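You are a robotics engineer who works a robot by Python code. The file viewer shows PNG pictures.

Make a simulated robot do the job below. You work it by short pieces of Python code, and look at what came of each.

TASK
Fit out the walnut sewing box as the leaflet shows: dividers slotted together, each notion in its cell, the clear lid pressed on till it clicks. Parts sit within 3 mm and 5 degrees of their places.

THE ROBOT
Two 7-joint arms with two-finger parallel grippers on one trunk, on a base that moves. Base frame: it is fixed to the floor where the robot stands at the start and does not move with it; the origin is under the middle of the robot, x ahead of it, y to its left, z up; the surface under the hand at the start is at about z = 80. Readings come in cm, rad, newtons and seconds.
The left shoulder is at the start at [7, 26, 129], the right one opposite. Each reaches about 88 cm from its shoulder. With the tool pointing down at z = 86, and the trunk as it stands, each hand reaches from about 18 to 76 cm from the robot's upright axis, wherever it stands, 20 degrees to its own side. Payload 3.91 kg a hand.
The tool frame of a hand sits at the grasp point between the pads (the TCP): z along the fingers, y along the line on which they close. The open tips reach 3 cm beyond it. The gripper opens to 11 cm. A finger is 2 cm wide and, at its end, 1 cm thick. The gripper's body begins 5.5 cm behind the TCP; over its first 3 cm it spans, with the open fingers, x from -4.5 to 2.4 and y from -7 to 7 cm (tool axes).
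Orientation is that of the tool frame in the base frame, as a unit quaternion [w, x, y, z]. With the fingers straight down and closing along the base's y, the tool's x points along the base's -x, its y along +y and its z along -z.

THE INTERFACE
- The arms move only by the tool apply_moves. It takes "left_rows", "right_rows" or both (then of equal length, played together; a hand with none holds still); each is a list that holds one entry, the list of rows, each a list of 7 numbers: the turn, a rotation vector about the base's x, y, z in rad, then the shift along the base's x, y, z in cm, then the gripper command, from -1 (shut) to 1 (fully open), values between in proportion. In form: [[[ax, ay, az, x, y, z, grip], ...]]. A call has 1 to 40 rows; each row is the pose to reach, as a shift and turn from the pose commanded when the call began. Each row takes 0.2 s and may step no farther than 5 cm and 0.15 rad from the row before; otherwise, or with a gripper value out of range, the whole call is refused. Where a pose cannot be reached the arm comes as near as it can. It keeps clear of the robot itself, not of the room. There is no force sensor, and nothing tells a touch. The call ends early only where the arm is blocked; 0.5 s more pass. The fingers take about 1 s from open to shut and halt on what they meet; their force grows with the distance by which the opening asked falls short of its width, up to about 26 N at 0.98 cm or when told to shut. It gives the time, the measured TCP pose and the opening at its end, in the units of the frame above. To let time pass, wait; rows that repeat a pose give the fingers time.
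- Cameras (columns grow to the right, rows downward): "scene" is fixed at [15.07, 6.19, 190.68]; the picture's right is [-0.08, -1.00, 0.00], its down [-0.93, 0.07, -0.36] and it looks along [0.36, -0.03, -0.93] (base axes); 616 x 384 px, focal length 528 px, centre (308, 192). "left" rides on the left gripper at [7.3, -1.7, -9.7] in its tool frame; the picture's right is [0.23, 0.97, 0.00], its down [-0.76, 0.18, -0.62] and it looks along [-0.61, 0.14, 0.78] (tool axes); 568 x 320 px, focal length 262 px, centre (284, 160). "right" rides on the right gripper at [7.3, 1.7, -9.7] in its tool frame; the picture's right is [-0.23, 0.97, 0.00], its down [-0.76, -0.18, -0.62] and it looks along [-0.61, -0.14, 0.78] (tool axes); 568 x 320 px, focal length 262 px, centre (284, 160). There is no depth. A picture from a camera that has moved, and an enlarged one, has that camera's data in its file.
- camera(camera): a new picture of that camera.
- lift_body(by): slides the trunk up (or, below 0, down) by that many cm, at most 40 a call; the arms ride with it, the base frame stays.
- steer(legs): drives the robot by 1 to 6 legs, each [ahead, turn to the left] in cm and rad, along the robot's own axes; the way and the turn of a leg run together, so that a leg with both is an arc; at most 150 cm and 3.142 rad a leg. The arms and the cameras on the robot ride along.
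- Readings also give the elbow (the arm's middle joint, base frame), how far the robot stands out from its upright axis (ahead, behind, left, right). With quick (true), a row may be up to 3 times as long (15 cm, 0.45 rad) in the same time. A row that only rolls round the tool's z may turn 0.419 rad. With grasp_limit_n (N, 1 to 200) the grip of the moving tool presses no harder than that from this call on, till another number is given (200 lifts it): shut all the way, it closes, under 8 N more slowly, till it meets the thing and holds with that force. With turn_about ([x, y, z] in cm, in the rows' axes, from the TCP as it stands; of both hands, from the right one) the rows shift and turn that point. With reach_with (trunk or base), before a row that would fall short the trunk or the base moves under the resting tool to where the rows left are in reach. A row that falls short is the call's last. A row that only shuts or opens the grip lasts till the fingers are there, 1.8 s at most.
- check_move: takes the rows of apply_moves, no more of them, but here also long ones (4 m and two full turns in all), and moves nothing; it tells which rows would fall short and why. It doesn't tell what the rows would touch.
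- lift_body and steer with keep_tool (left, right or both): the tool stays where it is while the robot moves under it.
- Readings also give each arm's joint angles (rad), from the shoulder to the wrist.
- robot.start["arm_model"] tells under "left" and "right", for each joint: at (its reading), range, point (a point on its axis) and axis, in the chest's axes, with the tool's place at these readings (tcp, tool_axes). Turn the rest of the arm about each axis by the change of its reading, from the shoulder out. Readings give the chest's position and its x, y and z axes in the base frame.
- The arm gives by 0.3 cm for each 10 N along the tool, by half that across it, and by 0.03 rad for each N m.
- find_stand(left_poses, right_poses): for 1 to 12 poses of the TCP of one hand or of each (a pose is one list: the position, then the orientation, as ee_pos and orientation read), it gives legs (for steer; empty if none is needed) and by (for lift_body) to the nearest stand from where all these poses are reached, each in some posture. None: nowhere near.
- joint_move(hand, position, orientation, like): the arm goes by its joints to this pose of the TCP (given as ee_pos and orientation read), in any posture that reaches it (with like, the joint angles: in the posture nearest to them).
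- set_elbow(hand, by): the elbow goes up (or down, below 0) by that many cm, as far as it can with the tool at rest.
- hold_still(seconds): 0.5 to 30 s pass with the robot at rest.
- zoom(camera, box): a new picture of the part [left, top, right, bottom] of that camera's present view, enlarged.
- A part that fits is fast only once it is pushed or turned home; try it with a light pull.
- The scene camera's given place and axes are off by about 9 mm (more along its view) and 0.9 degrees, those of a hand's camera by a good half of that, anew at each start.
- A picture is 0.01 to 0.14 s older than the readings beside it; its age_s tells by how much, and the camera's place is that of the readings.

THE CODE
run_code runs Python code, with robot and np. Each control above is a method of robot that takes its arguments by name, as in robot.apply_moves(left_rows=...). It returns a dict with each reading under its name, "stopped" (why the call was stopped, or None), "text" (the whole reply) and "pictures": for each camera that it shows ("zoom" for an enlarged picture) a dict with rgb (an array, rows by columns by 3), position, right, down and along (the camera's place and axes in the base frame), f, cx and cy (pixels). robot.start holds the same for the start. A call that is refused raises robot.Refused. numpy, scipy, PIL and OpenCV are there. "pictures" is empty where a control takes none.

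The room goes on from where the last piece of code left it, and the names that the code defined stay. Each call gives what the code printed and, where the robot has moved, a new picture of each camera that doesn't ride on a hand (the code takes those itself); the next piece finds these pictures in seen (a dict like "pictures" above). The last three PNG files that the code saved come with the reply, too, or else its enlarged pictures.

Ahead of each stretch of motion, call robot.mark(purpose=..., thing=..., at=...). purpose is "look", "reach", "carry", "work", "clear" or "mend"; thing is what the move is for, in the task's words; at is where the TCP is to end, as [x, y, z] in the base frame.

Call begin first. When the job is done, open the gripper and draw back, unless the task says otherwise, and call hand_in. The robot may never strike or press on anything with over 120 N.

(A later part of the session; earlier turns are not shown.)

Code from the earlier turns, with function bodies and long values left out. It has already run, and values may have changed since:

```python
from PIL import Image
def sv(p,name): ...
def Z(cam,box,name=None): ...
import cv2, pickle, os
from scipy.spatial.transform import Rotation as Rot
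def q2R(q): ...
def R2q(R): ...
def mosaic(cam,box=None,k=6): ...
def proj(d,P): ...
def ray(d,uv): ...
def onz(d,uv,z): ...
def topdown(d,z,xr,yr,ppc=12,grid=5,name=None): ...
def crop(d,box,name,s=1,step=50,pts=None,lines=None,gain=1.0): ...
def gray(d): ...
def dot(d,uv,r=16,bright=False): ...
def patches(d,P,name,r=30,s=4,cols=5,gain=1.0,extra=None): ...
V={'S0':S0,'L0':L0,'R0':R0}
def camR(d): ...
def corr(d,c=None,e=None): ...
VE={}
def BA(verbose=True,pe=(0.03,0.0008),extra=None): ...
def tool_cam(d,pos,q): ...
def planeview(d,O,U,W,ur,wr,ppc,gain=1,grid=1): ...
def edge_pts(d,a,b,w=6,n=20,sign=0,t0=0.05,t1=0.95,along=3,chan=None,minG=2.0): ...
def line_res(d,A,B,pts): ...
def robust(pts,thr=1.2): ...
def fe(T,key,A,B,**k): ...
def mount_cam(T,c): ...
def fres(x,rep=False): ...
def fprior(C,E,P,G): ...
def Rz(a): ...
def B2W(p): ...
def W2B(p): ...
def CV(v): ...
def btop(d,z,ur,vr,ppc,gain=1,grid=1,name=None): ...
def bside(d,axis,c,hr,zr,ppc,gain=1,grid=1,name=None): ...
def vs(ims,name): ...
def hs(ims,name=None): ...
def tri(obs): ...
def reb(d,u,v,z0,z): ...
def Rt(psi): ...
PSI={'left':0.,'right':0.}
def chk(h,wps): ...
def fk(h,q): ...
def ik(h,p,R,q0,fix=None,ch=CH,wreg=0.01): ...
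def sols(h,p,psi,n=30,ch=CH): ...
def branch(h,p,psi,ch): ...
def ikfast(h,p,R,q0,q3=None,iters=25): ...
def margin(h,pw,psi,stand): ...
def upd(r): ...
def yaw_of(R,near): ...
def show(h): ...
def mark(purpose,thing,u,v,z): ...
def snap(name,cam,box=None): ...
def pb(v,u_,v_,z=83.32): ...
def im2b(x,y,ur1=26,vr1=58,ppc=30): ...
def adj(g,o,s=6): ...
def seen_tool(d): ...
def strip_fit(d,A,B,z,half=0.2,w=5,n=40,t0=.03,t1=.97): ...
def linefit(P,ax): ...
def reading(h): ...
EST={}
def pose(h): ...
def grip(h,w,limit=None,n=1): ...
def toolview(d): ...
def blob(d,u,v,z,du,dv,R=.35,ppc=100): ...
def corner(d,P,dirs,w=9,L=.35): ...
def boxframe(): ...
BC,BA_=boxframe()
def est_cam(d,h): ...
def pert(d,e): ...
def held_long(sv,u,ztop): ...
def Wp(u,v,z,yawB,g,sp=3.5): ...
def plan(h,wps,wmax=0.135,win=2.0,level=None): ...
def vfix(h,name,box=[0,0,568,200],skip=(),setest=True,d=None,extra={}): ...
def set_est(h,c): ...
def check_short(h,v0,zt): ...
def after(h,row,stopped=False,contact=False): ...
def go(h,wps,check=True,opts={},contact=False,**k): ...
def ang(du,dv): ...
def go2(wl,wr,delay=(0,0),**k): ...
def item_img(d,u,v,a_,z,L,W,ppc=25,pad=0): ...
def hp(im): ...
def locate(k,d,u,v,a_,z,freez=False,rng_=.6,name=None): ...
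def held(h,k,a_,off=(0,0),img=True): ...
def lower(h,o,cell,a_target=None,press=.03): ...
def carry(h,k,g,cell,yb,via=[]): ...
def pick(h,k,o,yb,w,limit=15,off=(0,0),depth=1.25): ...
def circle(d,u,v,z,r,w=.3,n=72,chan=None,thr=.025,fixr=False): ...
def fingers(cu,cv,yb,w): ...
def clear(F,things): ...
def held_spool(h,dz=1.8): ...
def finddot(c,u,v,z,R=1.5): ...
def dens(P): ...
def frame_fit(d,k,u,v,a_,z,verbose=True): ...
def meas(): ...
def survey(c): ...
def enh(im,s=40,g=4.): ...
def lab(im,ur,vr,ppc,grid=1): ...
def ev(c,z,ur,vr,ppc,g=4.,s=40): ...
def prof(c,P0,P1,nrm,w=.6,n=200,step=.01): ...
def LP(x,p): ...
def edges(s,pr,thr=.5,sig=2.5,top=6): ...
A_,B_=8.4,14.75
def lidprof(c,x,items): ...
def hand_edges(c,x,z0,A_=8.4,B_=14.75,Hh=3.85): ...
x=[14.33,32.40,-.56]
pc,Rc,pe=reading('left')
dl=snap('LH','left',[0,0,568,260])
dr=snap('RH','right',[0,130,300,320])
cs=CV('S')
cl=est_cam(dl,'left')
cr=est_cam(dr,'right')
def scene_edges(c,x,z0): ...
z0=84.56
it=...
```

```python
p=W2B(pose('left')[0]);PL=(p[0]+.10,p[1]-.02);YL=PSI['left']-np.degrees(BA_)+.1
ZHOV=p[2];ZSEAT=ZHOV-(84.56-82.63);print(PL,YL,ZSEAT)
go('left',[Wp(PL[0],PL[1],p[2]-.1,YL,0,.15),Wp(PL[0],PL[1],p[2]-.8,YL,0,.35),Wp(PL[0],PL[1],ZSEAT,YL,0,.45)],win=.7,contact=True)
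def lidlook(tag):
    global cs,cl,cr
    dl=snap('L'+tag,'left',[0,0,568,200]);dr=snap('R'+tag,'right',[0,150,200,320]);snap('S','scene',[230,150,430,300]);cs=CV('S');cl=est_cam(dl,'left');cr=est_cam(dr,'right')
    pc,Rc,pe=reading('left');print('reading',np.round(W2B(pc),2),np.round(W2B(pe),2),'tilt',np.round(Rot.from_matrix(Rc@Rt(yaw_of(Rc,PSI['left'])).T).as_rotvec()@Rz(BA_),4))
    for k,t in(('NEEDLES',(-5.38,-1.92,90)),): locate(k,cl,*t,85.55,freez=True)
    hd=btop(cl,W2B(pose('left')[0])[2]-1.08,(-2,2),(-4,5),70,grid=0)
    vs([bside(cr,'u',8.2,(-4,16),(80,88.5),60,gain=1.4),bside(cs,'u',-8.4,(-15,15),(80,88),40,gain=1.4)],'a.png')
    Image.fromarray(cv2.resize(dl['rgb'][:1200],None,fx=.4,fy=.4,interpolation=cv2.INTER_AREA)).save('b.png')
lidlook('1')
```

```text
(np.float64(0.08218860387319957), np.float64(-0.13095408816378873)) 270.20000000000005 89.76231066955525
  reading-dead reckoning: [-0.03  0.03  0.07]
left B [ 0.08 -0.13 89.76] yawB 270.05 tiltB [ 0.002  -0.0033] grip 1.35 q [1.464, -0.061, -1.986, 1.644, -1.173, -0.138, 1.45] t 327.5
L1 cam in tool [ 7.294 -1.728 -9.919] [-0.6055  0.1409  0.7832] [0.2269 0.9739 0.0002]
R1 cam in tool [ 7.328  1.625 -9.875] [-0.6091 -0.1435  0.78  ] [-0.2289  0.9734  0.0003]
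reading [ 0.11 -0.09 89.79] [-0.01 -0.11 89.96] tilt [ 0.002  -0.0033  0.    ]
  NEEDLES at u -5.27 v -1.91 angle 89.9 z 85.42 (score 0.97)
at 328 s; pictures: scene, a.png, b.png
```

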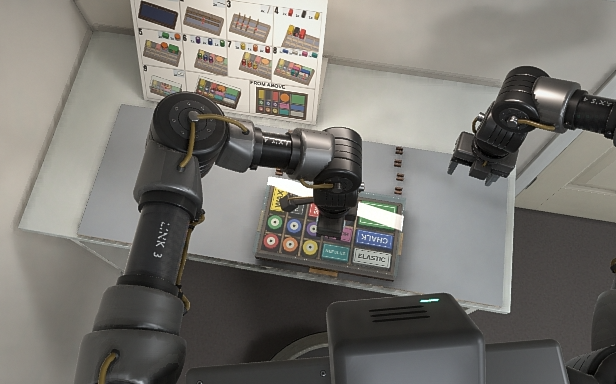

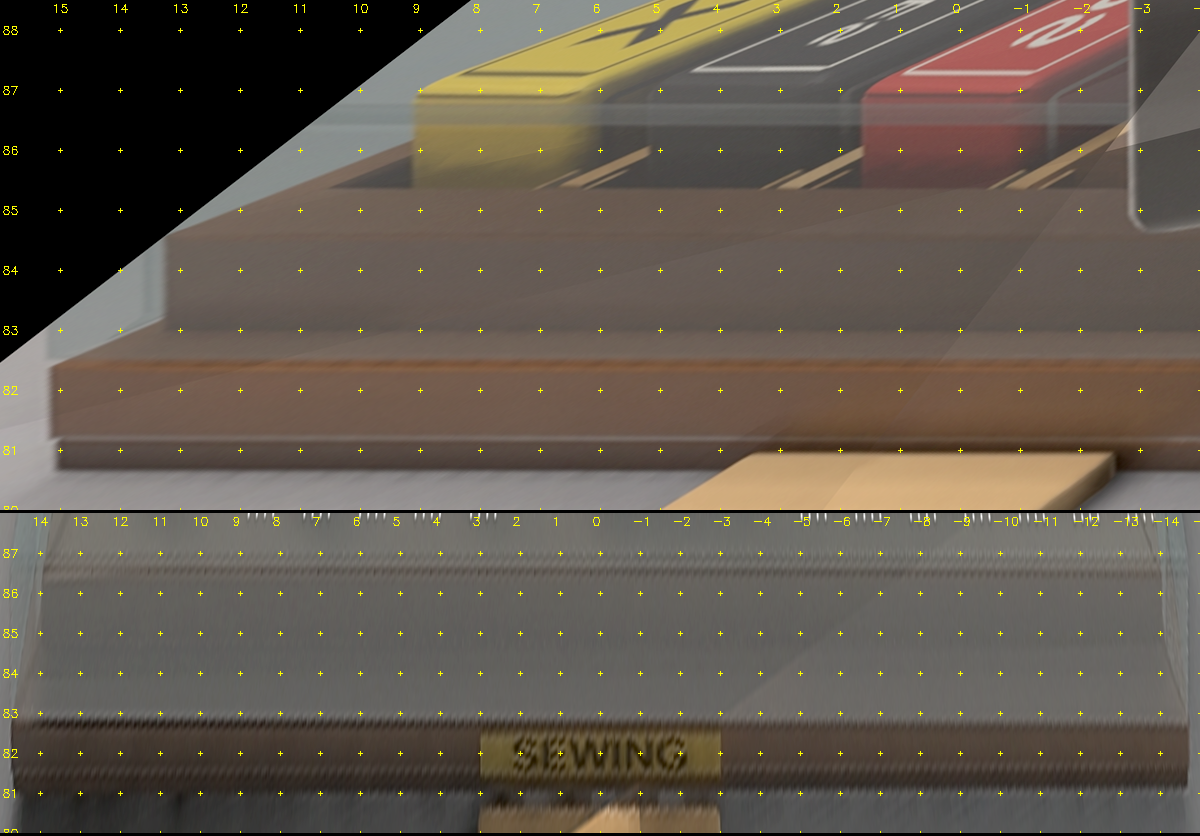

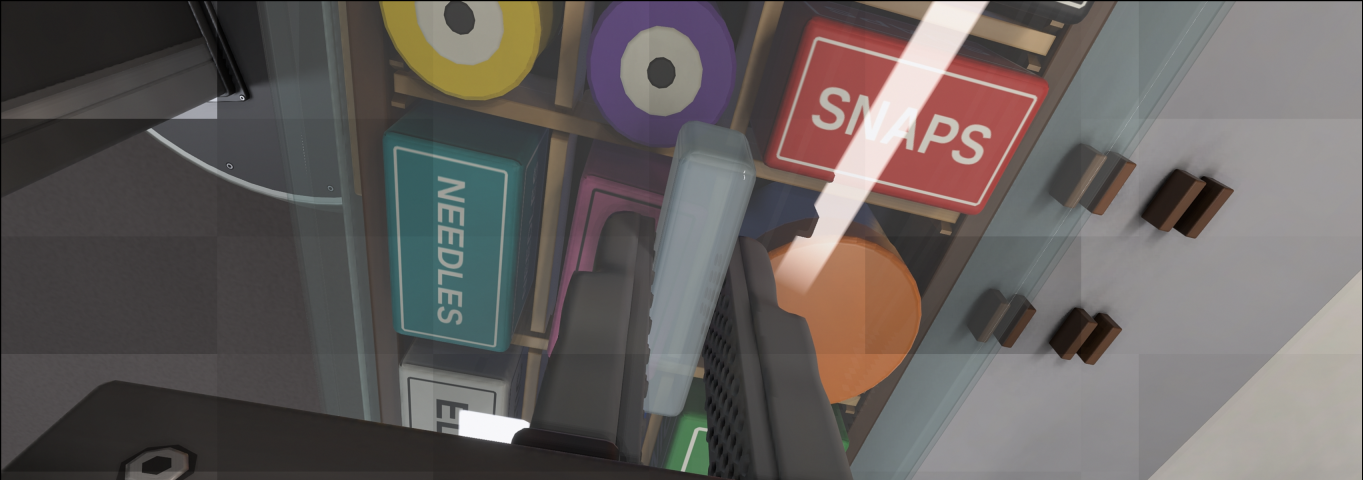

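```python
mark('work','clear lid',PL[0],PL[1],ZSEAT-.05)
go('left',[Wp(PL[0]+.04,PL[1],ZSEAT-1.2,YL,0,.4)],win=.7,contact=True)
lidlook('2')
```

```text
reading-dead reckoning: [-0.12  0.03  1.11]
left B [ 0.12 -0.13 88.56] yawB 270.01 tiltB [ 0.0005 -0.0048] grip 1.35 q [1.457, -0.061, -1.986, 1.632, -1.171, -0.138, 1.44] t 328.5
L2 cam in tool [  7.231  -1.895 -10.973] [-0.6055  0.1409  0.7832] [0.2269 0.9739 0.0001]
R2 cam in tool [ 7.086  1.745 -9.915] [-0.6075 -0.1419  0.7815] [-0.2263  0.9741  0.001 ]
reading [-0.02 -0.16 89.65] [ 0.03 -0.05 89.77] tilt [ 0.0005 -0.0048  0.    ]
  NEEDLES at u -4.82 v -1.39 angle 89.9 z 85.57 (score 0.26)
at 329 s; pictures: scene, a.png, b.png
```

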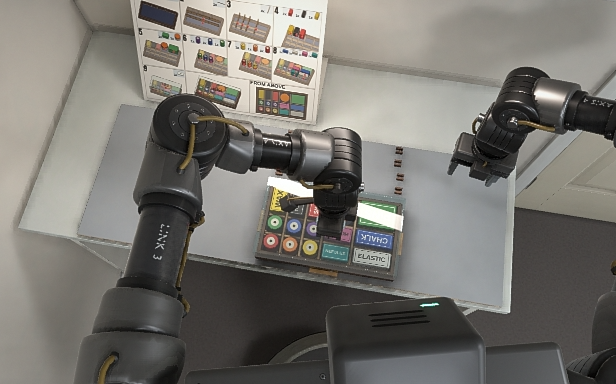

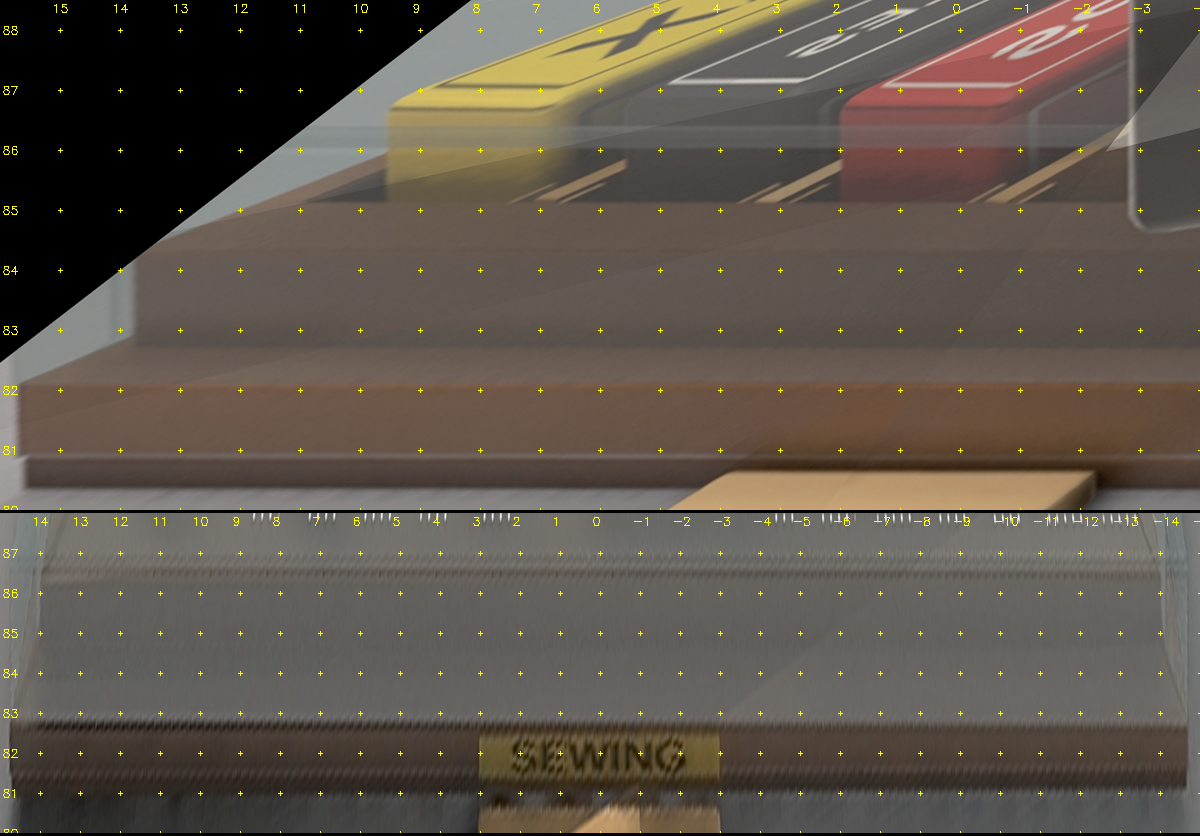

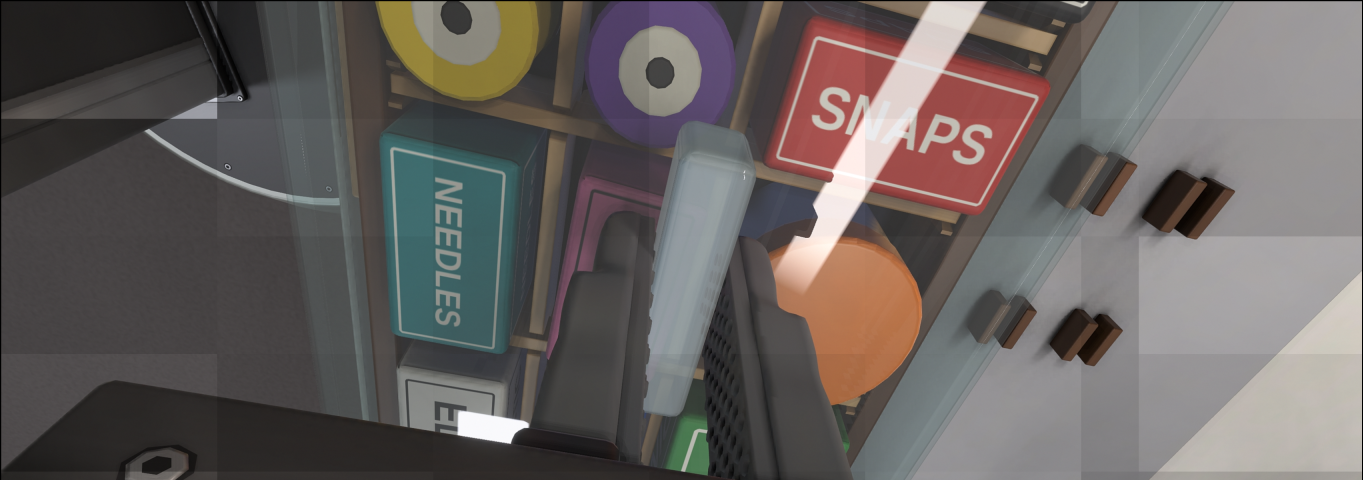

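```python
def relz(name,zg=89.75):
    keep=EST['left'];EST['left']=[B2W([0,-.12,zg]),keep[1],0];c=est_cam(V[name],'left');EST['left']=keep
    o=locate('NEEDLES',c,-5.38,-1.92,90,85.55,freez=True);o2=locate('SNAPS',c,4.12,3.46,0,85.55,freez=True);d=finddot(c,-1.2,3.35,85.55)
    print(name,'baseline NEEDLES-SNAPS u %.3f v %.3f'%(o2[0]-o[0],o2[1]-o[1]));return c
c1=relz('L1');c2=relz('L2')
for c in(c1,c2):
    a=locate('NEEDLES',c,-5.38,-1.92,90,85.55);b=locate('SNAPS',c,4.12,3.46,0,85.55);print('  fixed-z baseline %.3f'%(b[0]-a[0]))
ims=[]
for n in('R1','R2'):
    c=est_cam(V[n],'right');ims.append(bside(c,'u',8.2,(8,17),(80.3,84.5),130,gain=1.4,grid=0))
vs(ims,'a.png')
```

```text
NEEDLES at u -5.34 v -1.90 angle 89.8 z 85.41 (score 0.97)
  SNAPS at u 4.14 v 3.48 angle 0.0 z 85.44 (score 0.81)
  dot at u -1.18 v 3.38 (score 40)
L1 baseline NEEDLES-SNAPS u 9.483 v 5.378
  NEEDLES at u -5.36 v -1.88 angle 89.9 z 85.54 (score 0.97)
  SNAPS at u 4.11 v 3.50 angle 0.1 z 85.53 (score 0.80)
  dot at u -1.21 v 3.37 (score 40)
L2 baseline NEEDLES-SNAPS u 9.473 v 5.379
  NEEDLES at u -5.31 v -1.82 angle 89.8 z 85.55 (score 0.94)
  SNAPS at u 4.09 v 3.50 angle -0.0 z 85.55 (score 0.78)
  fixed-z baseline 9.397
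  NEEDLES at u -5.36 v -1.87 angle 89.9 z 85.55 (score 0.97)
  SNAPS at u 4.10 v 3.51 angle 0.1 z 85.55 (score 0.80)
  fixed-z baseline 9.463
at 329 s; pictures: a.png
```

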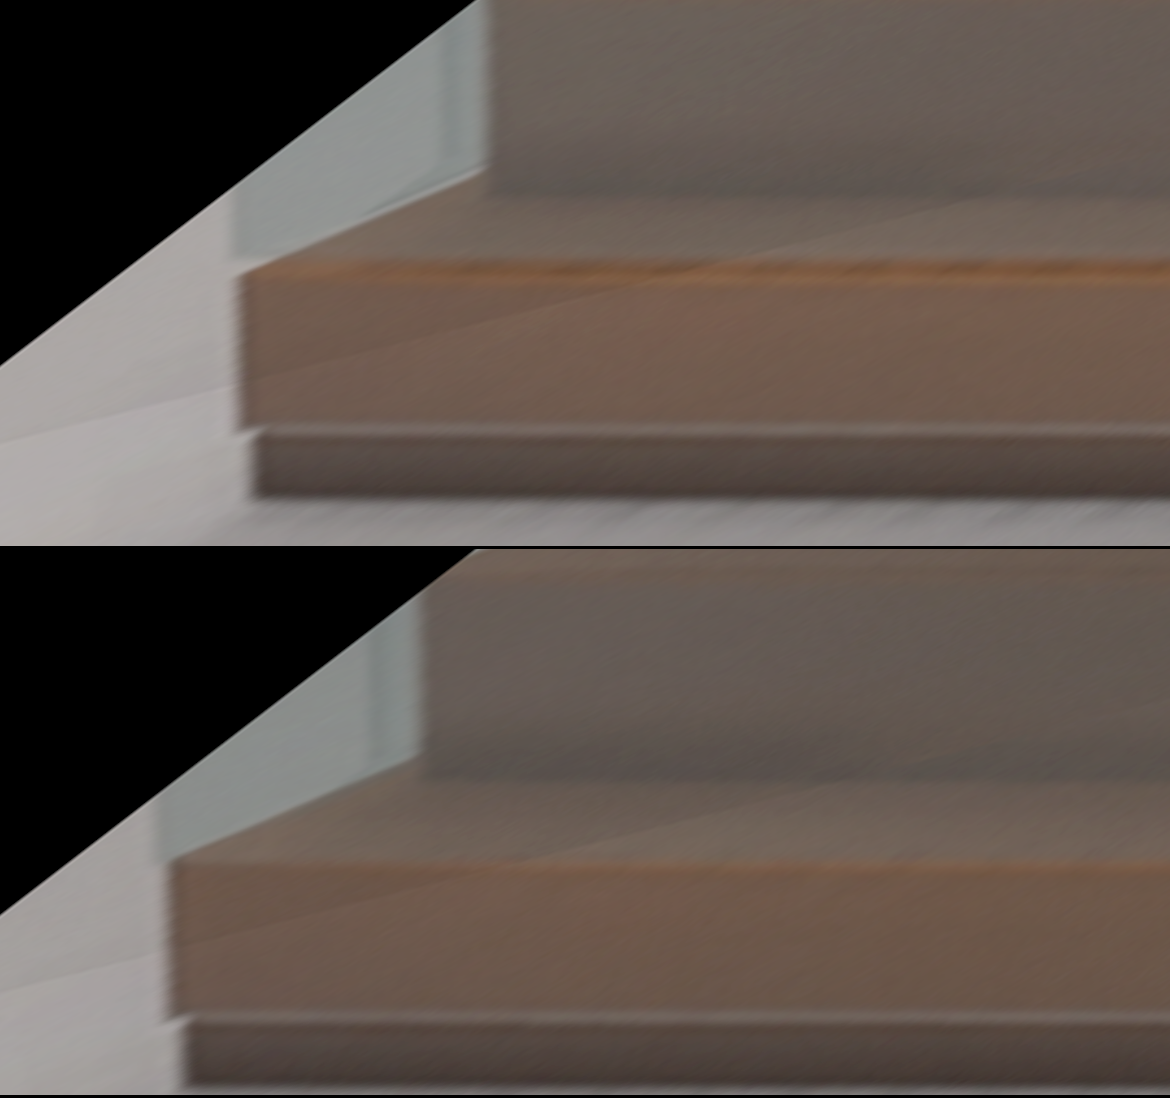

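```python
mark('work','clear lid',PL[0],PL[1],ZSEAT+.05)
go('left',[Wp(PL[0],PL[1],ZSEAT,YL,0,.6),Wp(PL[0],PL[1],ZSEAT+.3,YL,0,.2)],win=.6,contact=True)
dl=snap('L3','left',[0,0,568,200]);dr=snap('R3','right',[0,150,200,320])
pc,Rc,pe=reading('left');print('reading',np.round(W2B(pc),2),np.round(W2B(pe),2))
c3=relz('L3')
ims=[]
for n in('R2','R3'):
    c=est_cam(V[n],'right');ims.append(bside(c,'u',8.2,(0,17),(79.8,84.5),75,gain=1.4,grid=0))
vs(ims,'a.png')
```

```text
reading-dead reckoning: [-0.12 -0.01  0.01]
left B [ 0.08 -0.13 90.06] yawB 270.24 tiltB [ 0.0012 -0.0032] grip 1.35 q [1.464, -0.059, -1.977, 1.651, -1.183, -0.141, 1.459] t 329.8
L3 cam in tool [ 7.187 -1.874 -9.835] [-0.6055  0.141   0.7832] [0.2269 0.9739 0.0002]
R3 cam in tool [ 7.317  1.674 -9.835] [-0.6073 -0.1422  0.7817] [-0.2282  0.9736 -0.0001]
reading [-0.04 -0.2  90.01] [-0.04 -0.09 90.22]
  NEEDLES at u -5.32 v -1.87 angle 90.0 z 85.21 (score 0.97)
  SNAPS at u 4.15 v 3.52 angle 0.2 z 85.18 (score 0.80)
  dot at u -1.18 v 3.46 (score 40)
L3 baseline NEEDLES-SNAPS u 9.471 v 5.398
at 330 s; pictures: scene, a.png
```

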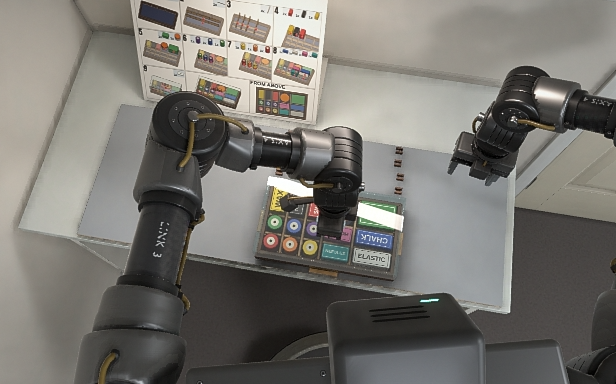

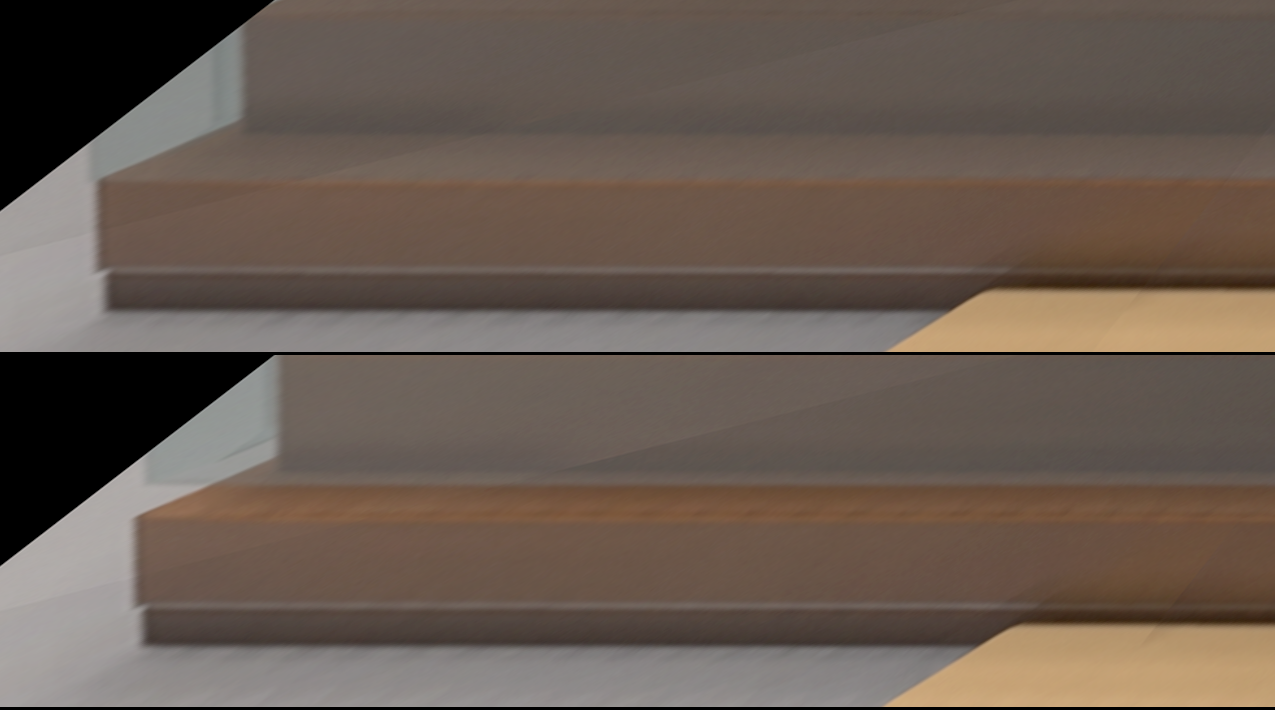

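```python
S_press=V['S']
mark('mend','clear lid',PL[0],PL[1],ZSEAT)
go('left',[Wp(PL[0]+.04,PL[1],ZSEAT+2.3,YL-.1,0,.8)],win=.7,contact=True)
def gap(tag,img=True):
    dl=snap('L'+tag,'left',[0,0,568,200]);dr=snap('R'+tag,'right',[0,150,200,320])
    pc,Rc,pe=reading('left');print('reading',np.round(W2B(pc),2),np.round(W2B(pe),2),'commanded',np.round(W2B(pose('left')[0]),2))
    zg=max(89.75,W2B(pose('left')[0])[2]);keep=EST['left'];EST['left']=[B2W([0,-.12,zg]),keep[1],0];c=est_cam(dl,'left');EST['left']=keep
    o=locate('NEEDLES',c,-5.38,-1.92,90,85.55,freez=True);o2=locate('SNAPS',c,4.12,3.46,0,85.55,freez=True)
    print('  lid above seat %.2f, off u %.2f v %.2f, yaw %.2f'%(zg-89.75+85.535-(o[3]+o2[3])/2,(-5.36+4.11-o[0]-o2[0])/2,(-1.88+3.5-o[1]-o2[1])/2,(89.9+.1-o[2]-o2[2])/2))
    if img:
        vs([bside(est_cam(V[n],'right'),'u',8.2,(0,17),(79.8,85),75,gain=1.4,grid=0) for n in('R2','R'+tag)],'a.png')
gap('4',img=False)
print('scene at first press');scene_edges(corr(S_press,None,VE.get('S')),[0,0,0],82.63)
```

```text
reading-dead reckoning: [0.03 0.07 0.07]
left B [ 0.12 -0.13 92.06] yawB 269.94 tiltB [ 0.0025 -0.0025] grip 1.35 q [1.51, -0.056, -1.965, 1.686, -1.194, -0.106, 1.485] t 331.0
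L4 cam in tool [ 7.27  -1.804 -9.914] [-0.6055  0.141   0.7833] [0.2269 0.974  0.0002]
R4 cam in tool [ 7.323  1.638 -9.795] [-0.6076 -0.1418  0.7816] [-0.2278  0.9737 -0.0004]
reading [ 0.07 -0.12 92.09] [ 0.23 -0.01 92.25] commanded [ 0.12 -0.13 92.06]
  NEEDLES at u -5.43 v -1.88 angle 89.7 z 85.50 (score 0.98)
  SNAPS at u 4.07 v 3.48 angle -0.0 z 85.47 (score 0.80)
  lid above seat 2.36, off u 0.05 v 0.01, yaw 0.13
scene at first press
bot front K            -0.29(+2,+2) -0.03(-30,-34) +0.03(+5,+3) +0.14(-5,-3) +0.27(-11,-9) +0.37(+12,+15)
bot front L            -0.04(-36,-40) +0.03(+9,+6) +0.10(-4,-3) +0.16(-4,-3) +0.27(-8,-7) +0.39(-0,+3)
bot front M            -0.43(+3,+2) -0.28(+2,+2) -0.02(-23,-28) +0.14(-4,-3) +0.25(-13,-11) +0.35(+21,+24)
bot front R            -0.45(+3,+3) -0.28(+2,+2) -0.02(-22,-27) +0.13(-3,-3) +0.24(-13,-11) +0.34(+20,+25)
top back L             -0.36(+1,+2) -0.07(-1,-2) +0.05(-102,-102) +0.13(+11,+10) +0.44(-24,-24) +0.66(-19,-19)
top back R             -0.39(+10,+10) -0.34(+10,+10) -0.28(-11,-10) -0.05(-4,-6) +0.01(+9,+5) +0.10(+14,+11)
top front K            -0.62(+10,+10) -0.37(+15,+17) -0.31(-11,-11) -0.10(-4,-5) -0.03(-13,-14) +0.03(+0,+2)
top front L            -0.62(+11,+10) -0.40(+4,+7) -0.10(-4,-6) -0.04(-9,-11) +0.05(-6,-4) +0.60(+3,+3)
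top front M            -0.72(-6,-6) -0.64(+7,+6) -0.36(+18,+20) -0.30(-12,-12) -0.10(-5,-6) -0.03(-12,-14)
top front R            -0.72(-4,-5) -0.65(+6,+5) -0.36(+17,+20) -0.29(-10,-10) -0.09(-8,-10) -0.02(-13,-14)
top left B             -0.64(-11,-10) -0.57(+10,+13) -0.35(+28,+27) -0.29(-28,-27) -0.01(-5,-9) +0.06(+10,+6)
top left C             -0.31(+1,+2) -0.01(-96,-95) +0.07(+15,+12)
top left F             -0.65(-6,-5) -0.58(+9,+11) -0.32(-2,-2) +0.01(-5,-8) +0.08(+8,+4) +0.23(+3,+3)
top right B            -0.54(-4,-4) -0.36(+27,+30) -0.09(-125,-122) +0.03(+5,+3) +0.18(+3,+3) +0.35(+3,+3)
top right C            -0.48(+4,+5) -0.40(+2,+4) -0.28(+2,+2) -0.05(+2,-3) +0.01(+21,+16)
top right F            -0.72(+18,+22) -0.52(-5,-4) -0.47(+1,+3) -0.42(-7,-6) -0.04(-9,-13) +0.03(+4,+2)
at 331 s; pictures: scene, 3964_zoom.png, 3965_zoom.png, 3966_zoom.png
```

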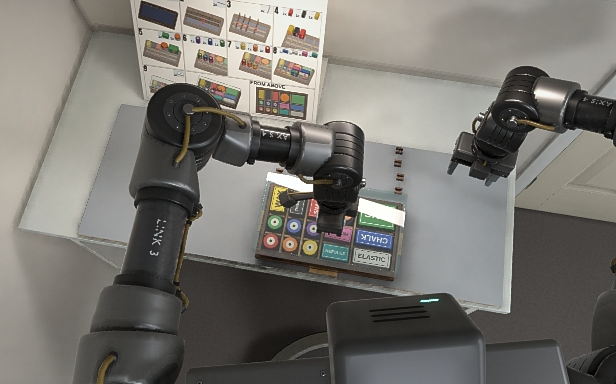

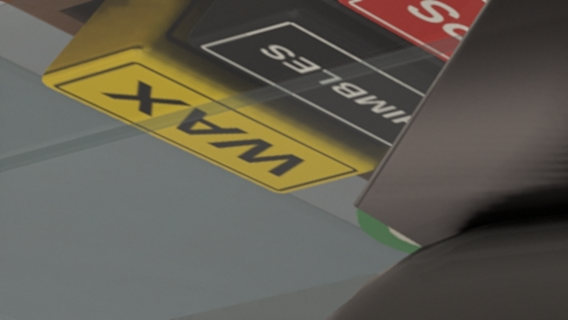

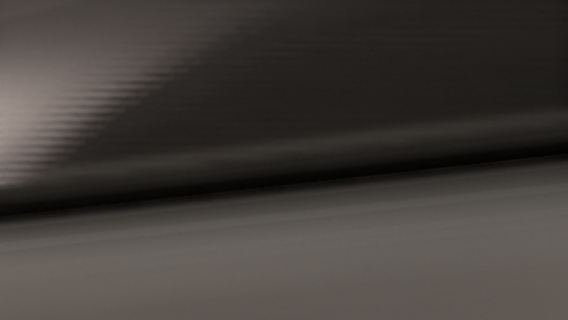

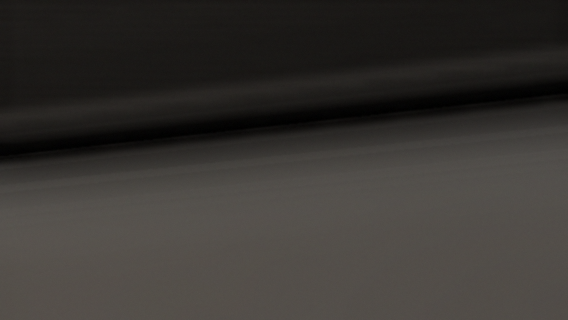

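```python
mark('work','clear lid',PL[0],PL[1],ZSEAT)
YL2=YL-.1
go('left',[Wp(PL[0]+.02,PL[1],ZSEAT+.6,YL2,0,.6),Wp(PL[0]+.02,PL[1],ZSEAT-.3,YL2,0,.35)],win=.7,contact=True)
gap('5')
```

```text
reading-dead reckoning: [-0.06  0.08  0.24]
left B [ 0.1  -0.13 89.46] yawB 270.12 tiltB [ 0.0022 -0.0046] grip 1.35 q [1.463, -0.063, -1.991, 1.641, -1.168, -0.14, 1.45] t 332.6
L5 cam in tool [  7.378  -1.776 -10.03 ] [-0.6055  0.141   0.7832] [0.2268 0.9739 0.0002]
R5 cam in tool [ 7.281  1.668 -9.835] [-0.6071 -0.1421  0.7819] [-0.2279  0.9737  0.0001]
reading [ 0.08 -0.01 89.61] [ 0.01 -0.08 89.87] commanded [ 0.1  -0.13 89.46]
  NEEDLES at u -5.37 v -1.88 angle 89.9 z 85.54 (score 0.97)
  SNAPS at u 4.11 v 3.51 angle 0.1 z 85.53 (score 0.81)
  lid above seat -0.00, off u 0.00 v -0.00, yaw -0.01
at 333 s; pictures: scene, a.png
```

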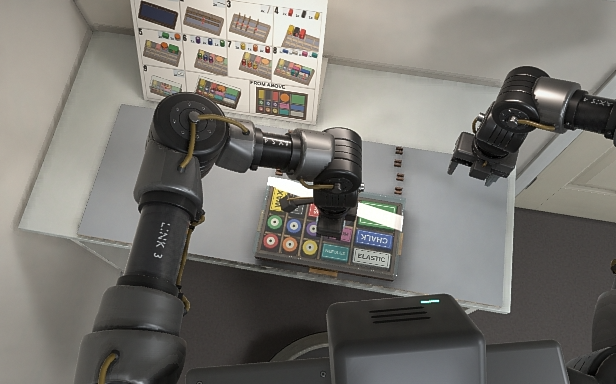

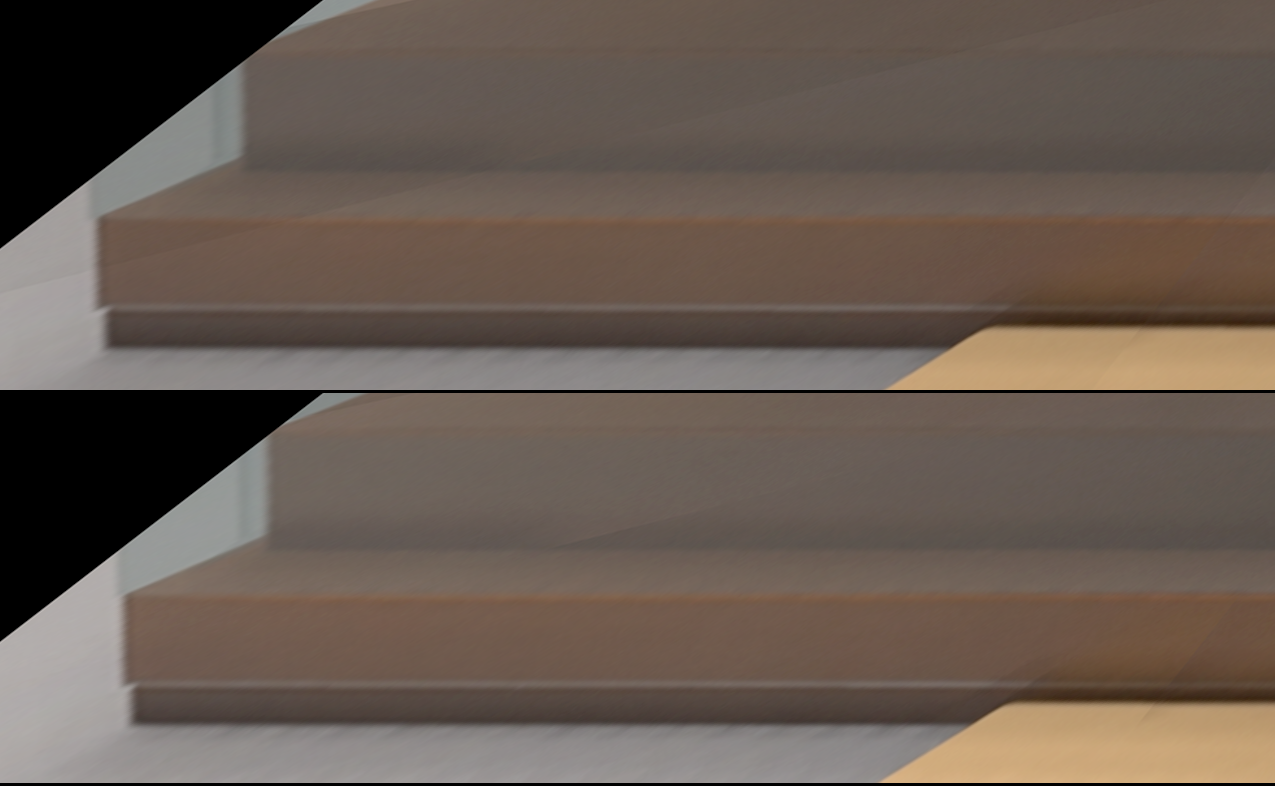

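```python
def flow(a,b,boxes):
    out=[]
    for (x,y,r) in boxes:
        A=hp(V[a]['rgb'][y-r:y+r,x-r:x+r]) if False else cv2.GaussianBlur(V[a]['rgb'][y-r:y+r,x-r:x+r].astype(np.float32).mean(2),(0,0),1.5)
        B=cv2.GaussianBlur(V[b]['rgb'][y-r:y+r,x-r:x+r].astype(np.float32).mean(2),(0,0),1.5)
        M=np.eye(2,3,dtype=np.float32)
        try:
            cc,M=cv2.findTransformECC(A,B,M,cv2.MOTION_TRANSLATION,(3,200,1e-6),None,5);out.append('(%+.2f,%+.2f|%.2f)'%(M[0,2],M[1,2],cc))
        except Exception as e: out.append('x')
    return ' '.join(out)
bx=[(1130,500,85),(1110,760,85),(1650,180,90),(2080,210,70),(2400,390,70),(3000,500,80),(2720,830,70),(1790,370,70)]
for n in('L1','L3','L5'): print('L2 ->',n,flow('L2',n,bx))
Image.fromarray(cv2.resize(np.clip(128+3*(V['L5']['rgb'][:1200].astype(float)-V['L2']['rgb'][:1200]),0,255).astype(np.uint8),None,fx=.4,fy=.4,interpolation=cv2.INTER_AREA)).save('a.png')
```

```text
L2 -> L1 (+6.21,-3.05|0.95) (+5.40,-4.51|0.95) (+3.11,-0.08|0.91) (+0.02,+0.21|1.00) (-2.37,-0.19|0.99) (-2.69,-2.25|1.00) (-1.97,-3.13|0.99) (+1.13,+0.11|1.00)
L2 -> L3 (+14.92,+10.27|0.41) (+13.41,-18.17|0.96) (+8.63,-10.12|0.96) (-0.59,-9.83|0.99) (-7.66,-11.13|0.99) (-16.49,-7.61|1.00) (-10.91,-10.50|0.99) (+0.83,+0.19|0.99)
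L2 -> L5 (-0.57,-0.27|0.97) (-1.04,+0.13|0.95) (+1.32,+0.38|0.96) (+0.80,+1.17|1.00) (+0.29,+1.64|0.99) (-3.44,+3.51|1.00) (-3.20,+2.72|0.99) (+0.61,+0.21|0.99)
at 333 s; pictures: a.png
```

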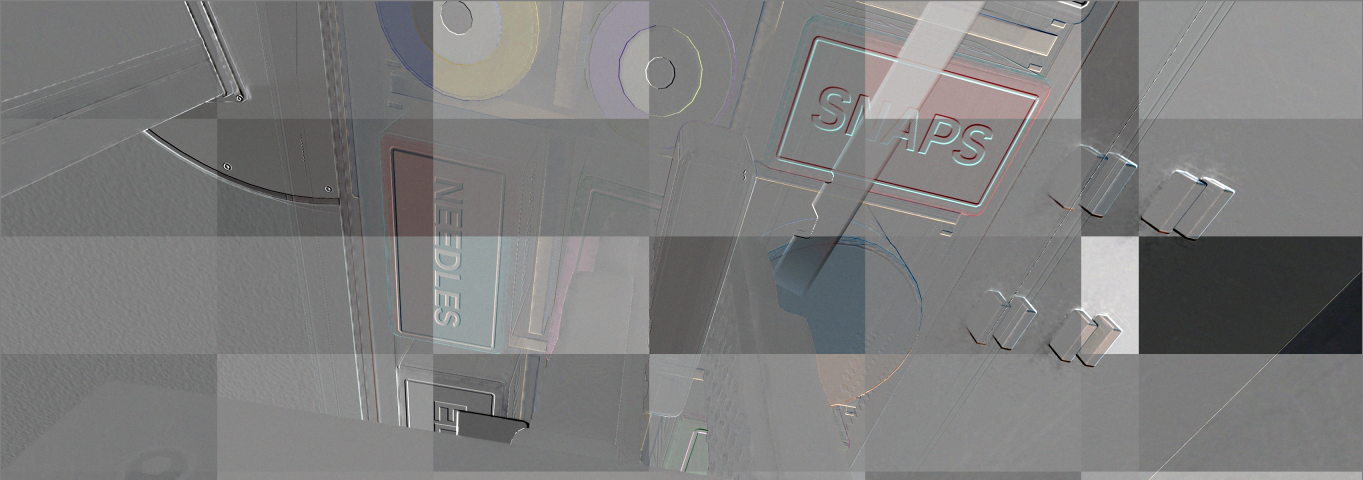

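```python
mark('work','clear lid',PL[0],PL[1],ZSEAT)
go('left',[Wp(PL[0]+.02,PL[1],ZSEAT+.05,YL2,0,.15)],win=.7,contact=True)
gap('6')
for n in('L6',): print('L5 ->',n,flow('L5',n,bx))
```

```text
reading-dead reckoning: [-0.06  0.07 -0.11]
left B [ 0.1  -0.13 89.81] yawB 270.17 tiltB [ 0.0023 -0.0044] grip 1.35 q [1.463, -0.063, -1.991, 1.644, -1.169, -0.141, 1.454] t 333.5
L6 cam in tool [ 7.368 -1.781 -9.689] [-0.6055  0.141   0.7832] [0.2269 0.9739 0.0002]
R6 cam in tool [ 7.327  1.647 -9.785] [-0.6075 -0.1419  0.7816] [-0.2278  0.9737 -0.0003]
reading [ 0.08 -0.02 89.61] [ 0.01 -0.09 89.87] commanded [ 0.1  -0.13 89.81]
  NEEDLES at u -5.37 v -1.88 angle 89.9 z 85.61 (score 0.98)
  SNAPS at u 4.12 v 3.51 angle 0.1 z 85.59 (score 0.80)
  lid above seat -0.00, off u 0.00 v -0.00, yaw 0.00
L5 -> L6 (+0.01,-0.55|1.00) (-0.27,-0.47|0.98) (+0.50,-0.01|0.99) (+0.37,+0.53|0.99) (+0.08,+0.77|1.00) (-0.79,+1.46|1.00) (-0.63,+1.04|1.00) (+0.40,-0.01|0.99)
at 334 s; pictures: scene, a.png
```

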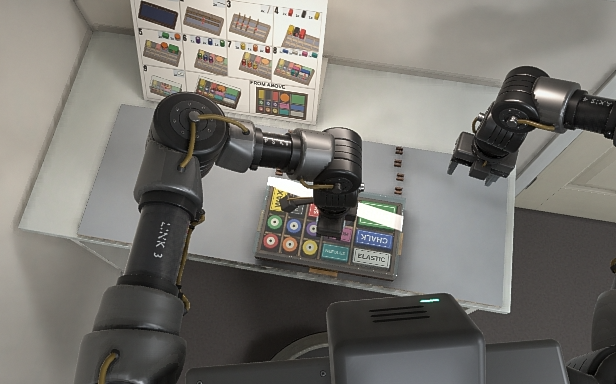

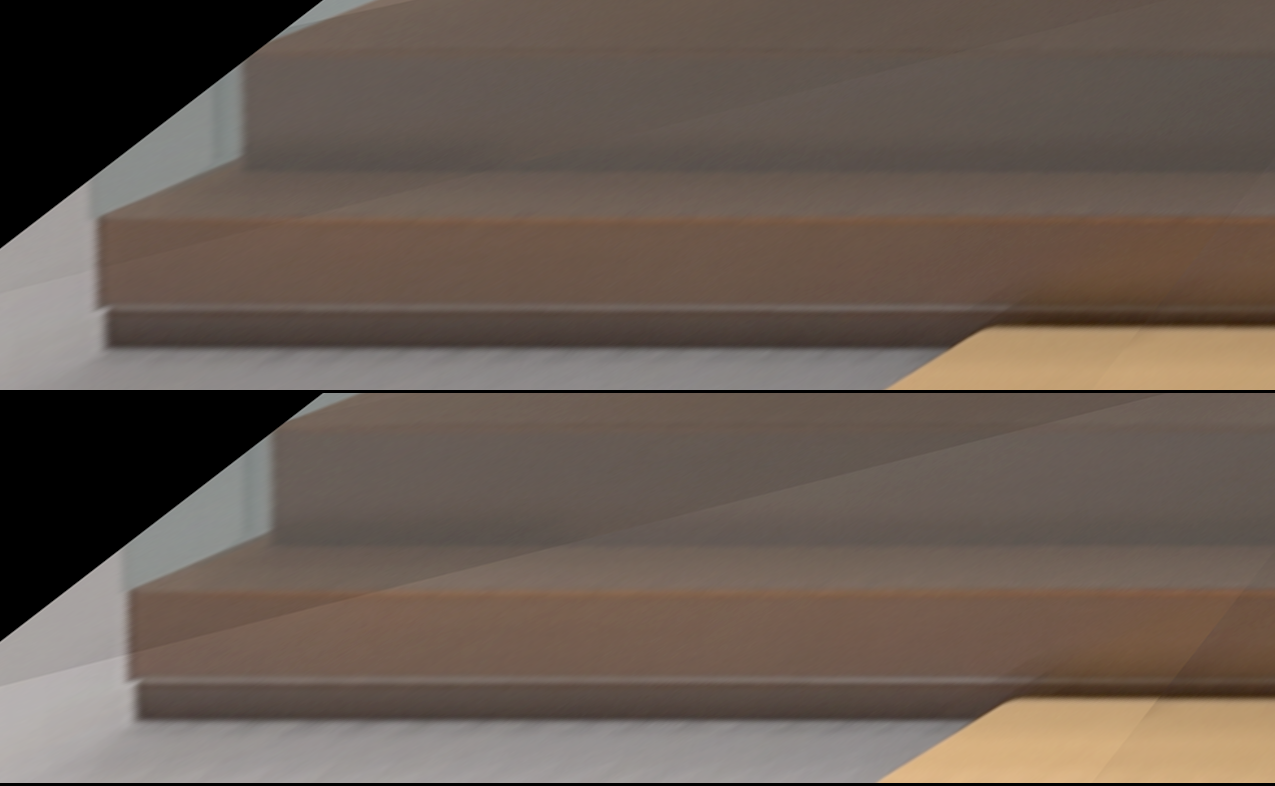

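```python
go('left',[Wp(PL[0]+.02,PL[1],ZSEAT+.13,YL2,0,.1)],win=.7,contact=True)
gap('7')
print('L6 -> L7',flow('L6','L7',bx))
```

```text
reading-dead reckoning: [-0.05  0.08 -0.19]
left B [ 0.1  -0.13 89.89] yawB 270.15 tiltB [ 0.003 -0.004] grip 1.35 q [1.463, -0.063, -1.991, 1.644, -1.171, -0.141, 1.454] t 334.0
L7 cam in tool [ 7.369 -1.766 -9.603] [-0.6056  0.141   0.7832] [0.2269 0.9739 0.0002]
R7 cam in tool [ 7.349  1.648 -9.785] [-0.6076 -0.142   0.7815] [-0.2279  0.9737 -0.0004]
reading [ 0.09 -0.02 89.61] [ 0.02 -0.09 89.87] commanded [ 0.1  -0.13 89.89]
  NEEDLES at u -5.37 v -1.88 angle 89.9 z 85.68 (score 0.97)
  SNAPS at u 4.12 v 3.51 angle 0.1 z 85.67 (score 0.81)
  lid above seat -0.00, off u 0.00 v -0.00, yaw 0.04
L6 -> L7 (+0.13,-0.08|0.99) (+0.08,-0.07|0.99) (+0.12,+0.04|1.00) (+0.02,+0.14|1.00) (+0.02,+0.19|1.00) (-0.02,-0.01|1.00) (+0.27,+0.10|0.99) (+0.25,-0.18|0.99)
at 334 s; pictures: scene, a.png
```

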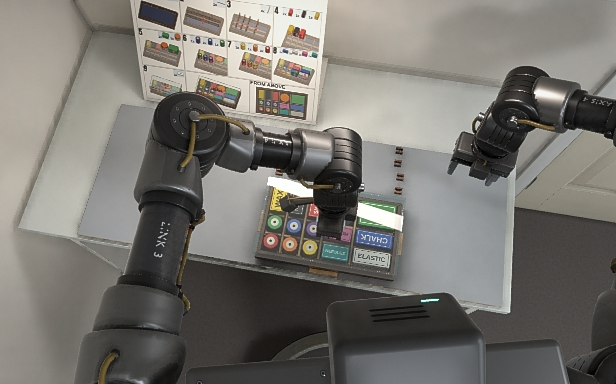

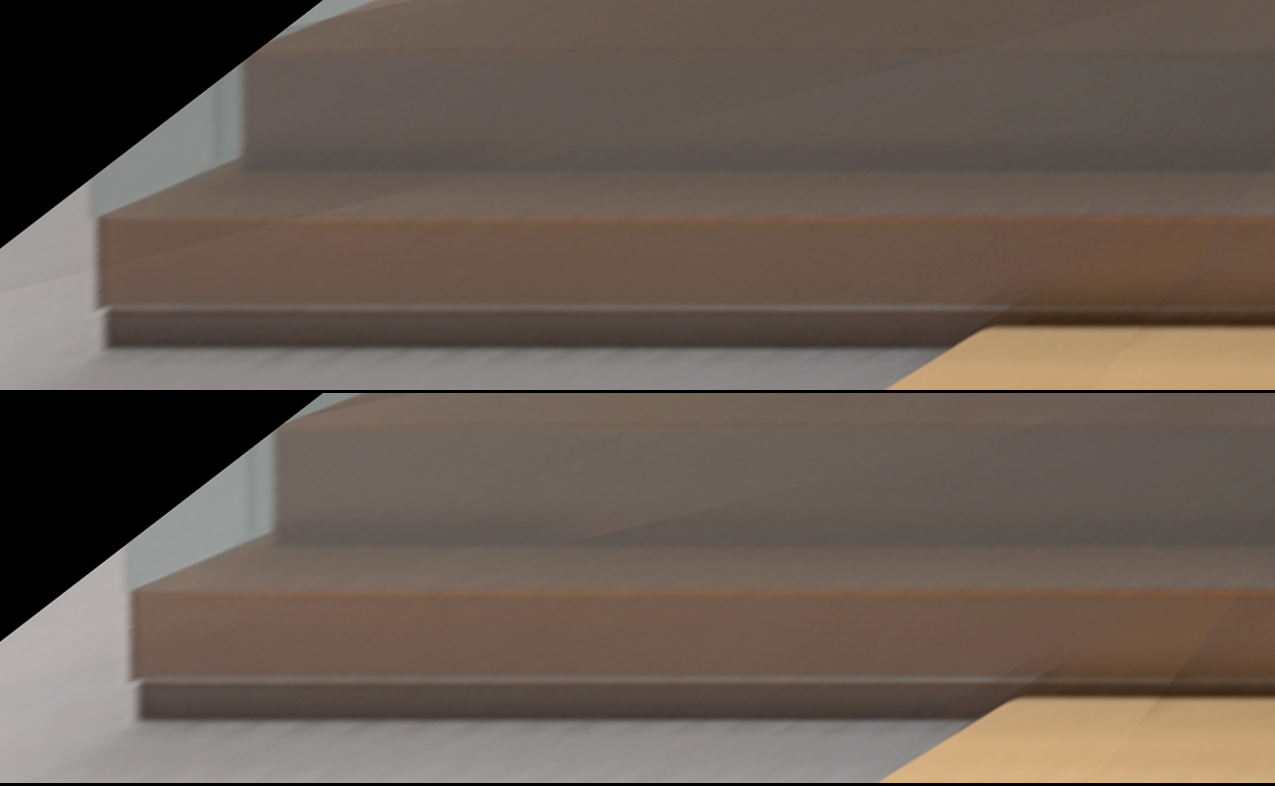

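```python
bxr=[(790,1270,90),(420,1020,80),(130,1090,70),(330,1210,70)]
for n,cmd in(('R2',-1.2),('R5',-.3),('R1',0),('R3','+.3 loose'),('R6',.05),('R7',.13)): print('R4(free) ->',n,cmd,flow('R4',n,bxr))
Image.fromarray(V['R7']['rgb'][900:1920,:1200]).save('a.png')
```

```text
R4(free) -> R2 -1.2 (-4.90,-8.27|0.83) (-4.18,-9.05|1.00) (-4.14,-8.73|1.00) (-3.72,-8.18|1.00)
R4(free) -> R5 -0.3 (+0.10,-2.92|0.87) (-0.69,-1.49|0.99) (-0.31,-1.55|1.00) (+0.62,-2.47|0.96)
R4(free) -> R1 0 (+0.21,-0.69|0.86) (+0.99,+0.86|1.00) (+1.18,+0.80|1.00) (+1.51,+0.21|0.99)
R4(free) -> R3 +.3 loose (+1.86,-2.72|0.87) (+1.97,-0.59|1.00) (+2.53,-0.69|1.00) (+2.02,-0.87|1.00)
R4(free) -> R6 0.05 (+0.18,-1.10|0.87) (-0.48,+0.20|0.99) (-0.41,+0.16|0.99) (+0.44,-0.55|0.98)
R4(free) -> R7 0.13 (+1.13,-1.24|0.87) (+0.71,+0.50|1.00) (+0.91,+0.41|0.99) (+1.31,-0.18|0.99)
at 334 s; pictures: a.png
```

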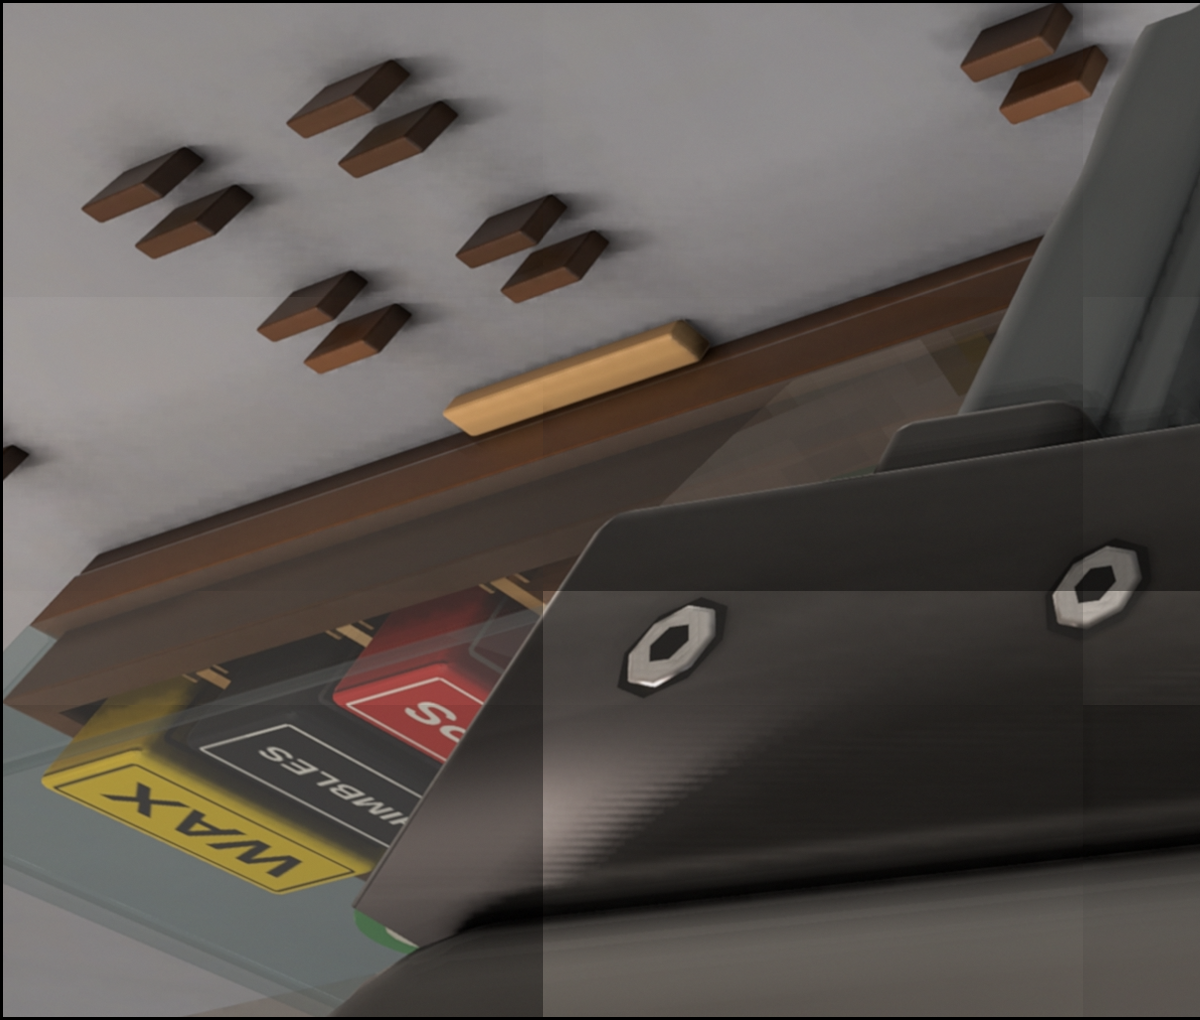

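```python
mark('work','clear lid',PL[0],PL[1],ZSEAT)
go('left',[Wp(PL[0]+.02,PL[1],ZSEAT-1.1,YL2,0,.45)],win=.7,contact=True)
gap('8',img=False)
print('L7 -> L8',flow('L7','L8',bx));print('L2 -> L8',flow('L2','L8',bx))
go('left',[Wp(PL[0]+.02,PL[1],ZSEAT-.15,YL2,0,.45)],win=.7,contact=True)
gap('9')
```

```text
reading-dead reckoning: [-0.05  0.07  1.07]
left B [ 0.1  -0.13 88.66] yawB 270.08 tiltB [ 0.0024 -0.0065] grip 1.35 q [1.459, -0.063, -1.99, 1.634, -1.169, -0.141, 1.443] t 335.1
L8 cam in tool [  7.354  -1.781 -10.912] [-0.6055  0.1409  0.7832] [0.227  0.9739 0.0002]
R8 cam in tool [ 7.139  1.742 -9.905] [-0.6071 -0.1409  0.7822] [-0.2268  0.9738 -0.0006]
reading [ 0.07 -0.04 89.69] [ 0.03 -0.09 89.86] commanded [ 0.1  -0.13 88.66]
  NEEDLES at u -5.37 v -1.87 angle 89.7 z 85.54 (score 0.98)
  SNAPS at u 4.13 v 3.50 angle -0.0 z 85.53 (score 0.81)
  lid above seat 0.00, off u -0.01 v -0.00, yaw 0.13
L7 -> L8 (-0.92,+0.17|1.00) (-1.02,+0.35|0.98) (-0.13,-0.11|0.99) (-0.23,-0.15|1.00) (-0.83,-0.30|0.99) (-4.55,-2.85|1.00) (-3.67,-2.74|1.00) (-0.14,-0.02|1.00)
L2 -> L8 (-1.36,-0.72|0.97) (-2.24,-0.06|0.99) (+1.79,+0.30|0.98) (+0.97,+1.63|1.00) (-0.42,+2.30|0.99) (-8.73,+2.07|1.00) (-7.19,+1.13|1.00) (+0.92,+0.20|0.99)
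  reading-dead reckoning: [-0.05  0.06  0.13]
left B [ 0.1  -0.13 89.61] yawB 270.10 tiltB [ 0.0023 -0.0054] grip 1.35 q [1.461, -0.061, -1.988, 1.644, -1.173, -0.145, 1.452] t 336.1
L9 cam in tool [ 7.353 -1.786 -9.961] [-0.6055  0.1409  0.7832] [0.227  0.9739 0.0002]
R9 cam in tool [ 7.344  1.661 -9.925] [-0.6092 -0.1426  0.7801] [-0.228   0.9736 -0.0002]
reading [ 0.07 -0.03 89.69] [ 0.03 -0.1  89.87] commanded [ 0.1  -0.13 89.61]
  NEEDLES at u -5.37 v -1.87 angle 89.7 z 85.55 (score 0.97)
  SNAPS at u 4.13 v 3.50 angle -0.0 z 85.52 (score 0.81)
  lid above seat -0.00, off u -0.00 v -0.00, yaw 0.13
at 336 s; pictures: scene, a.png
```

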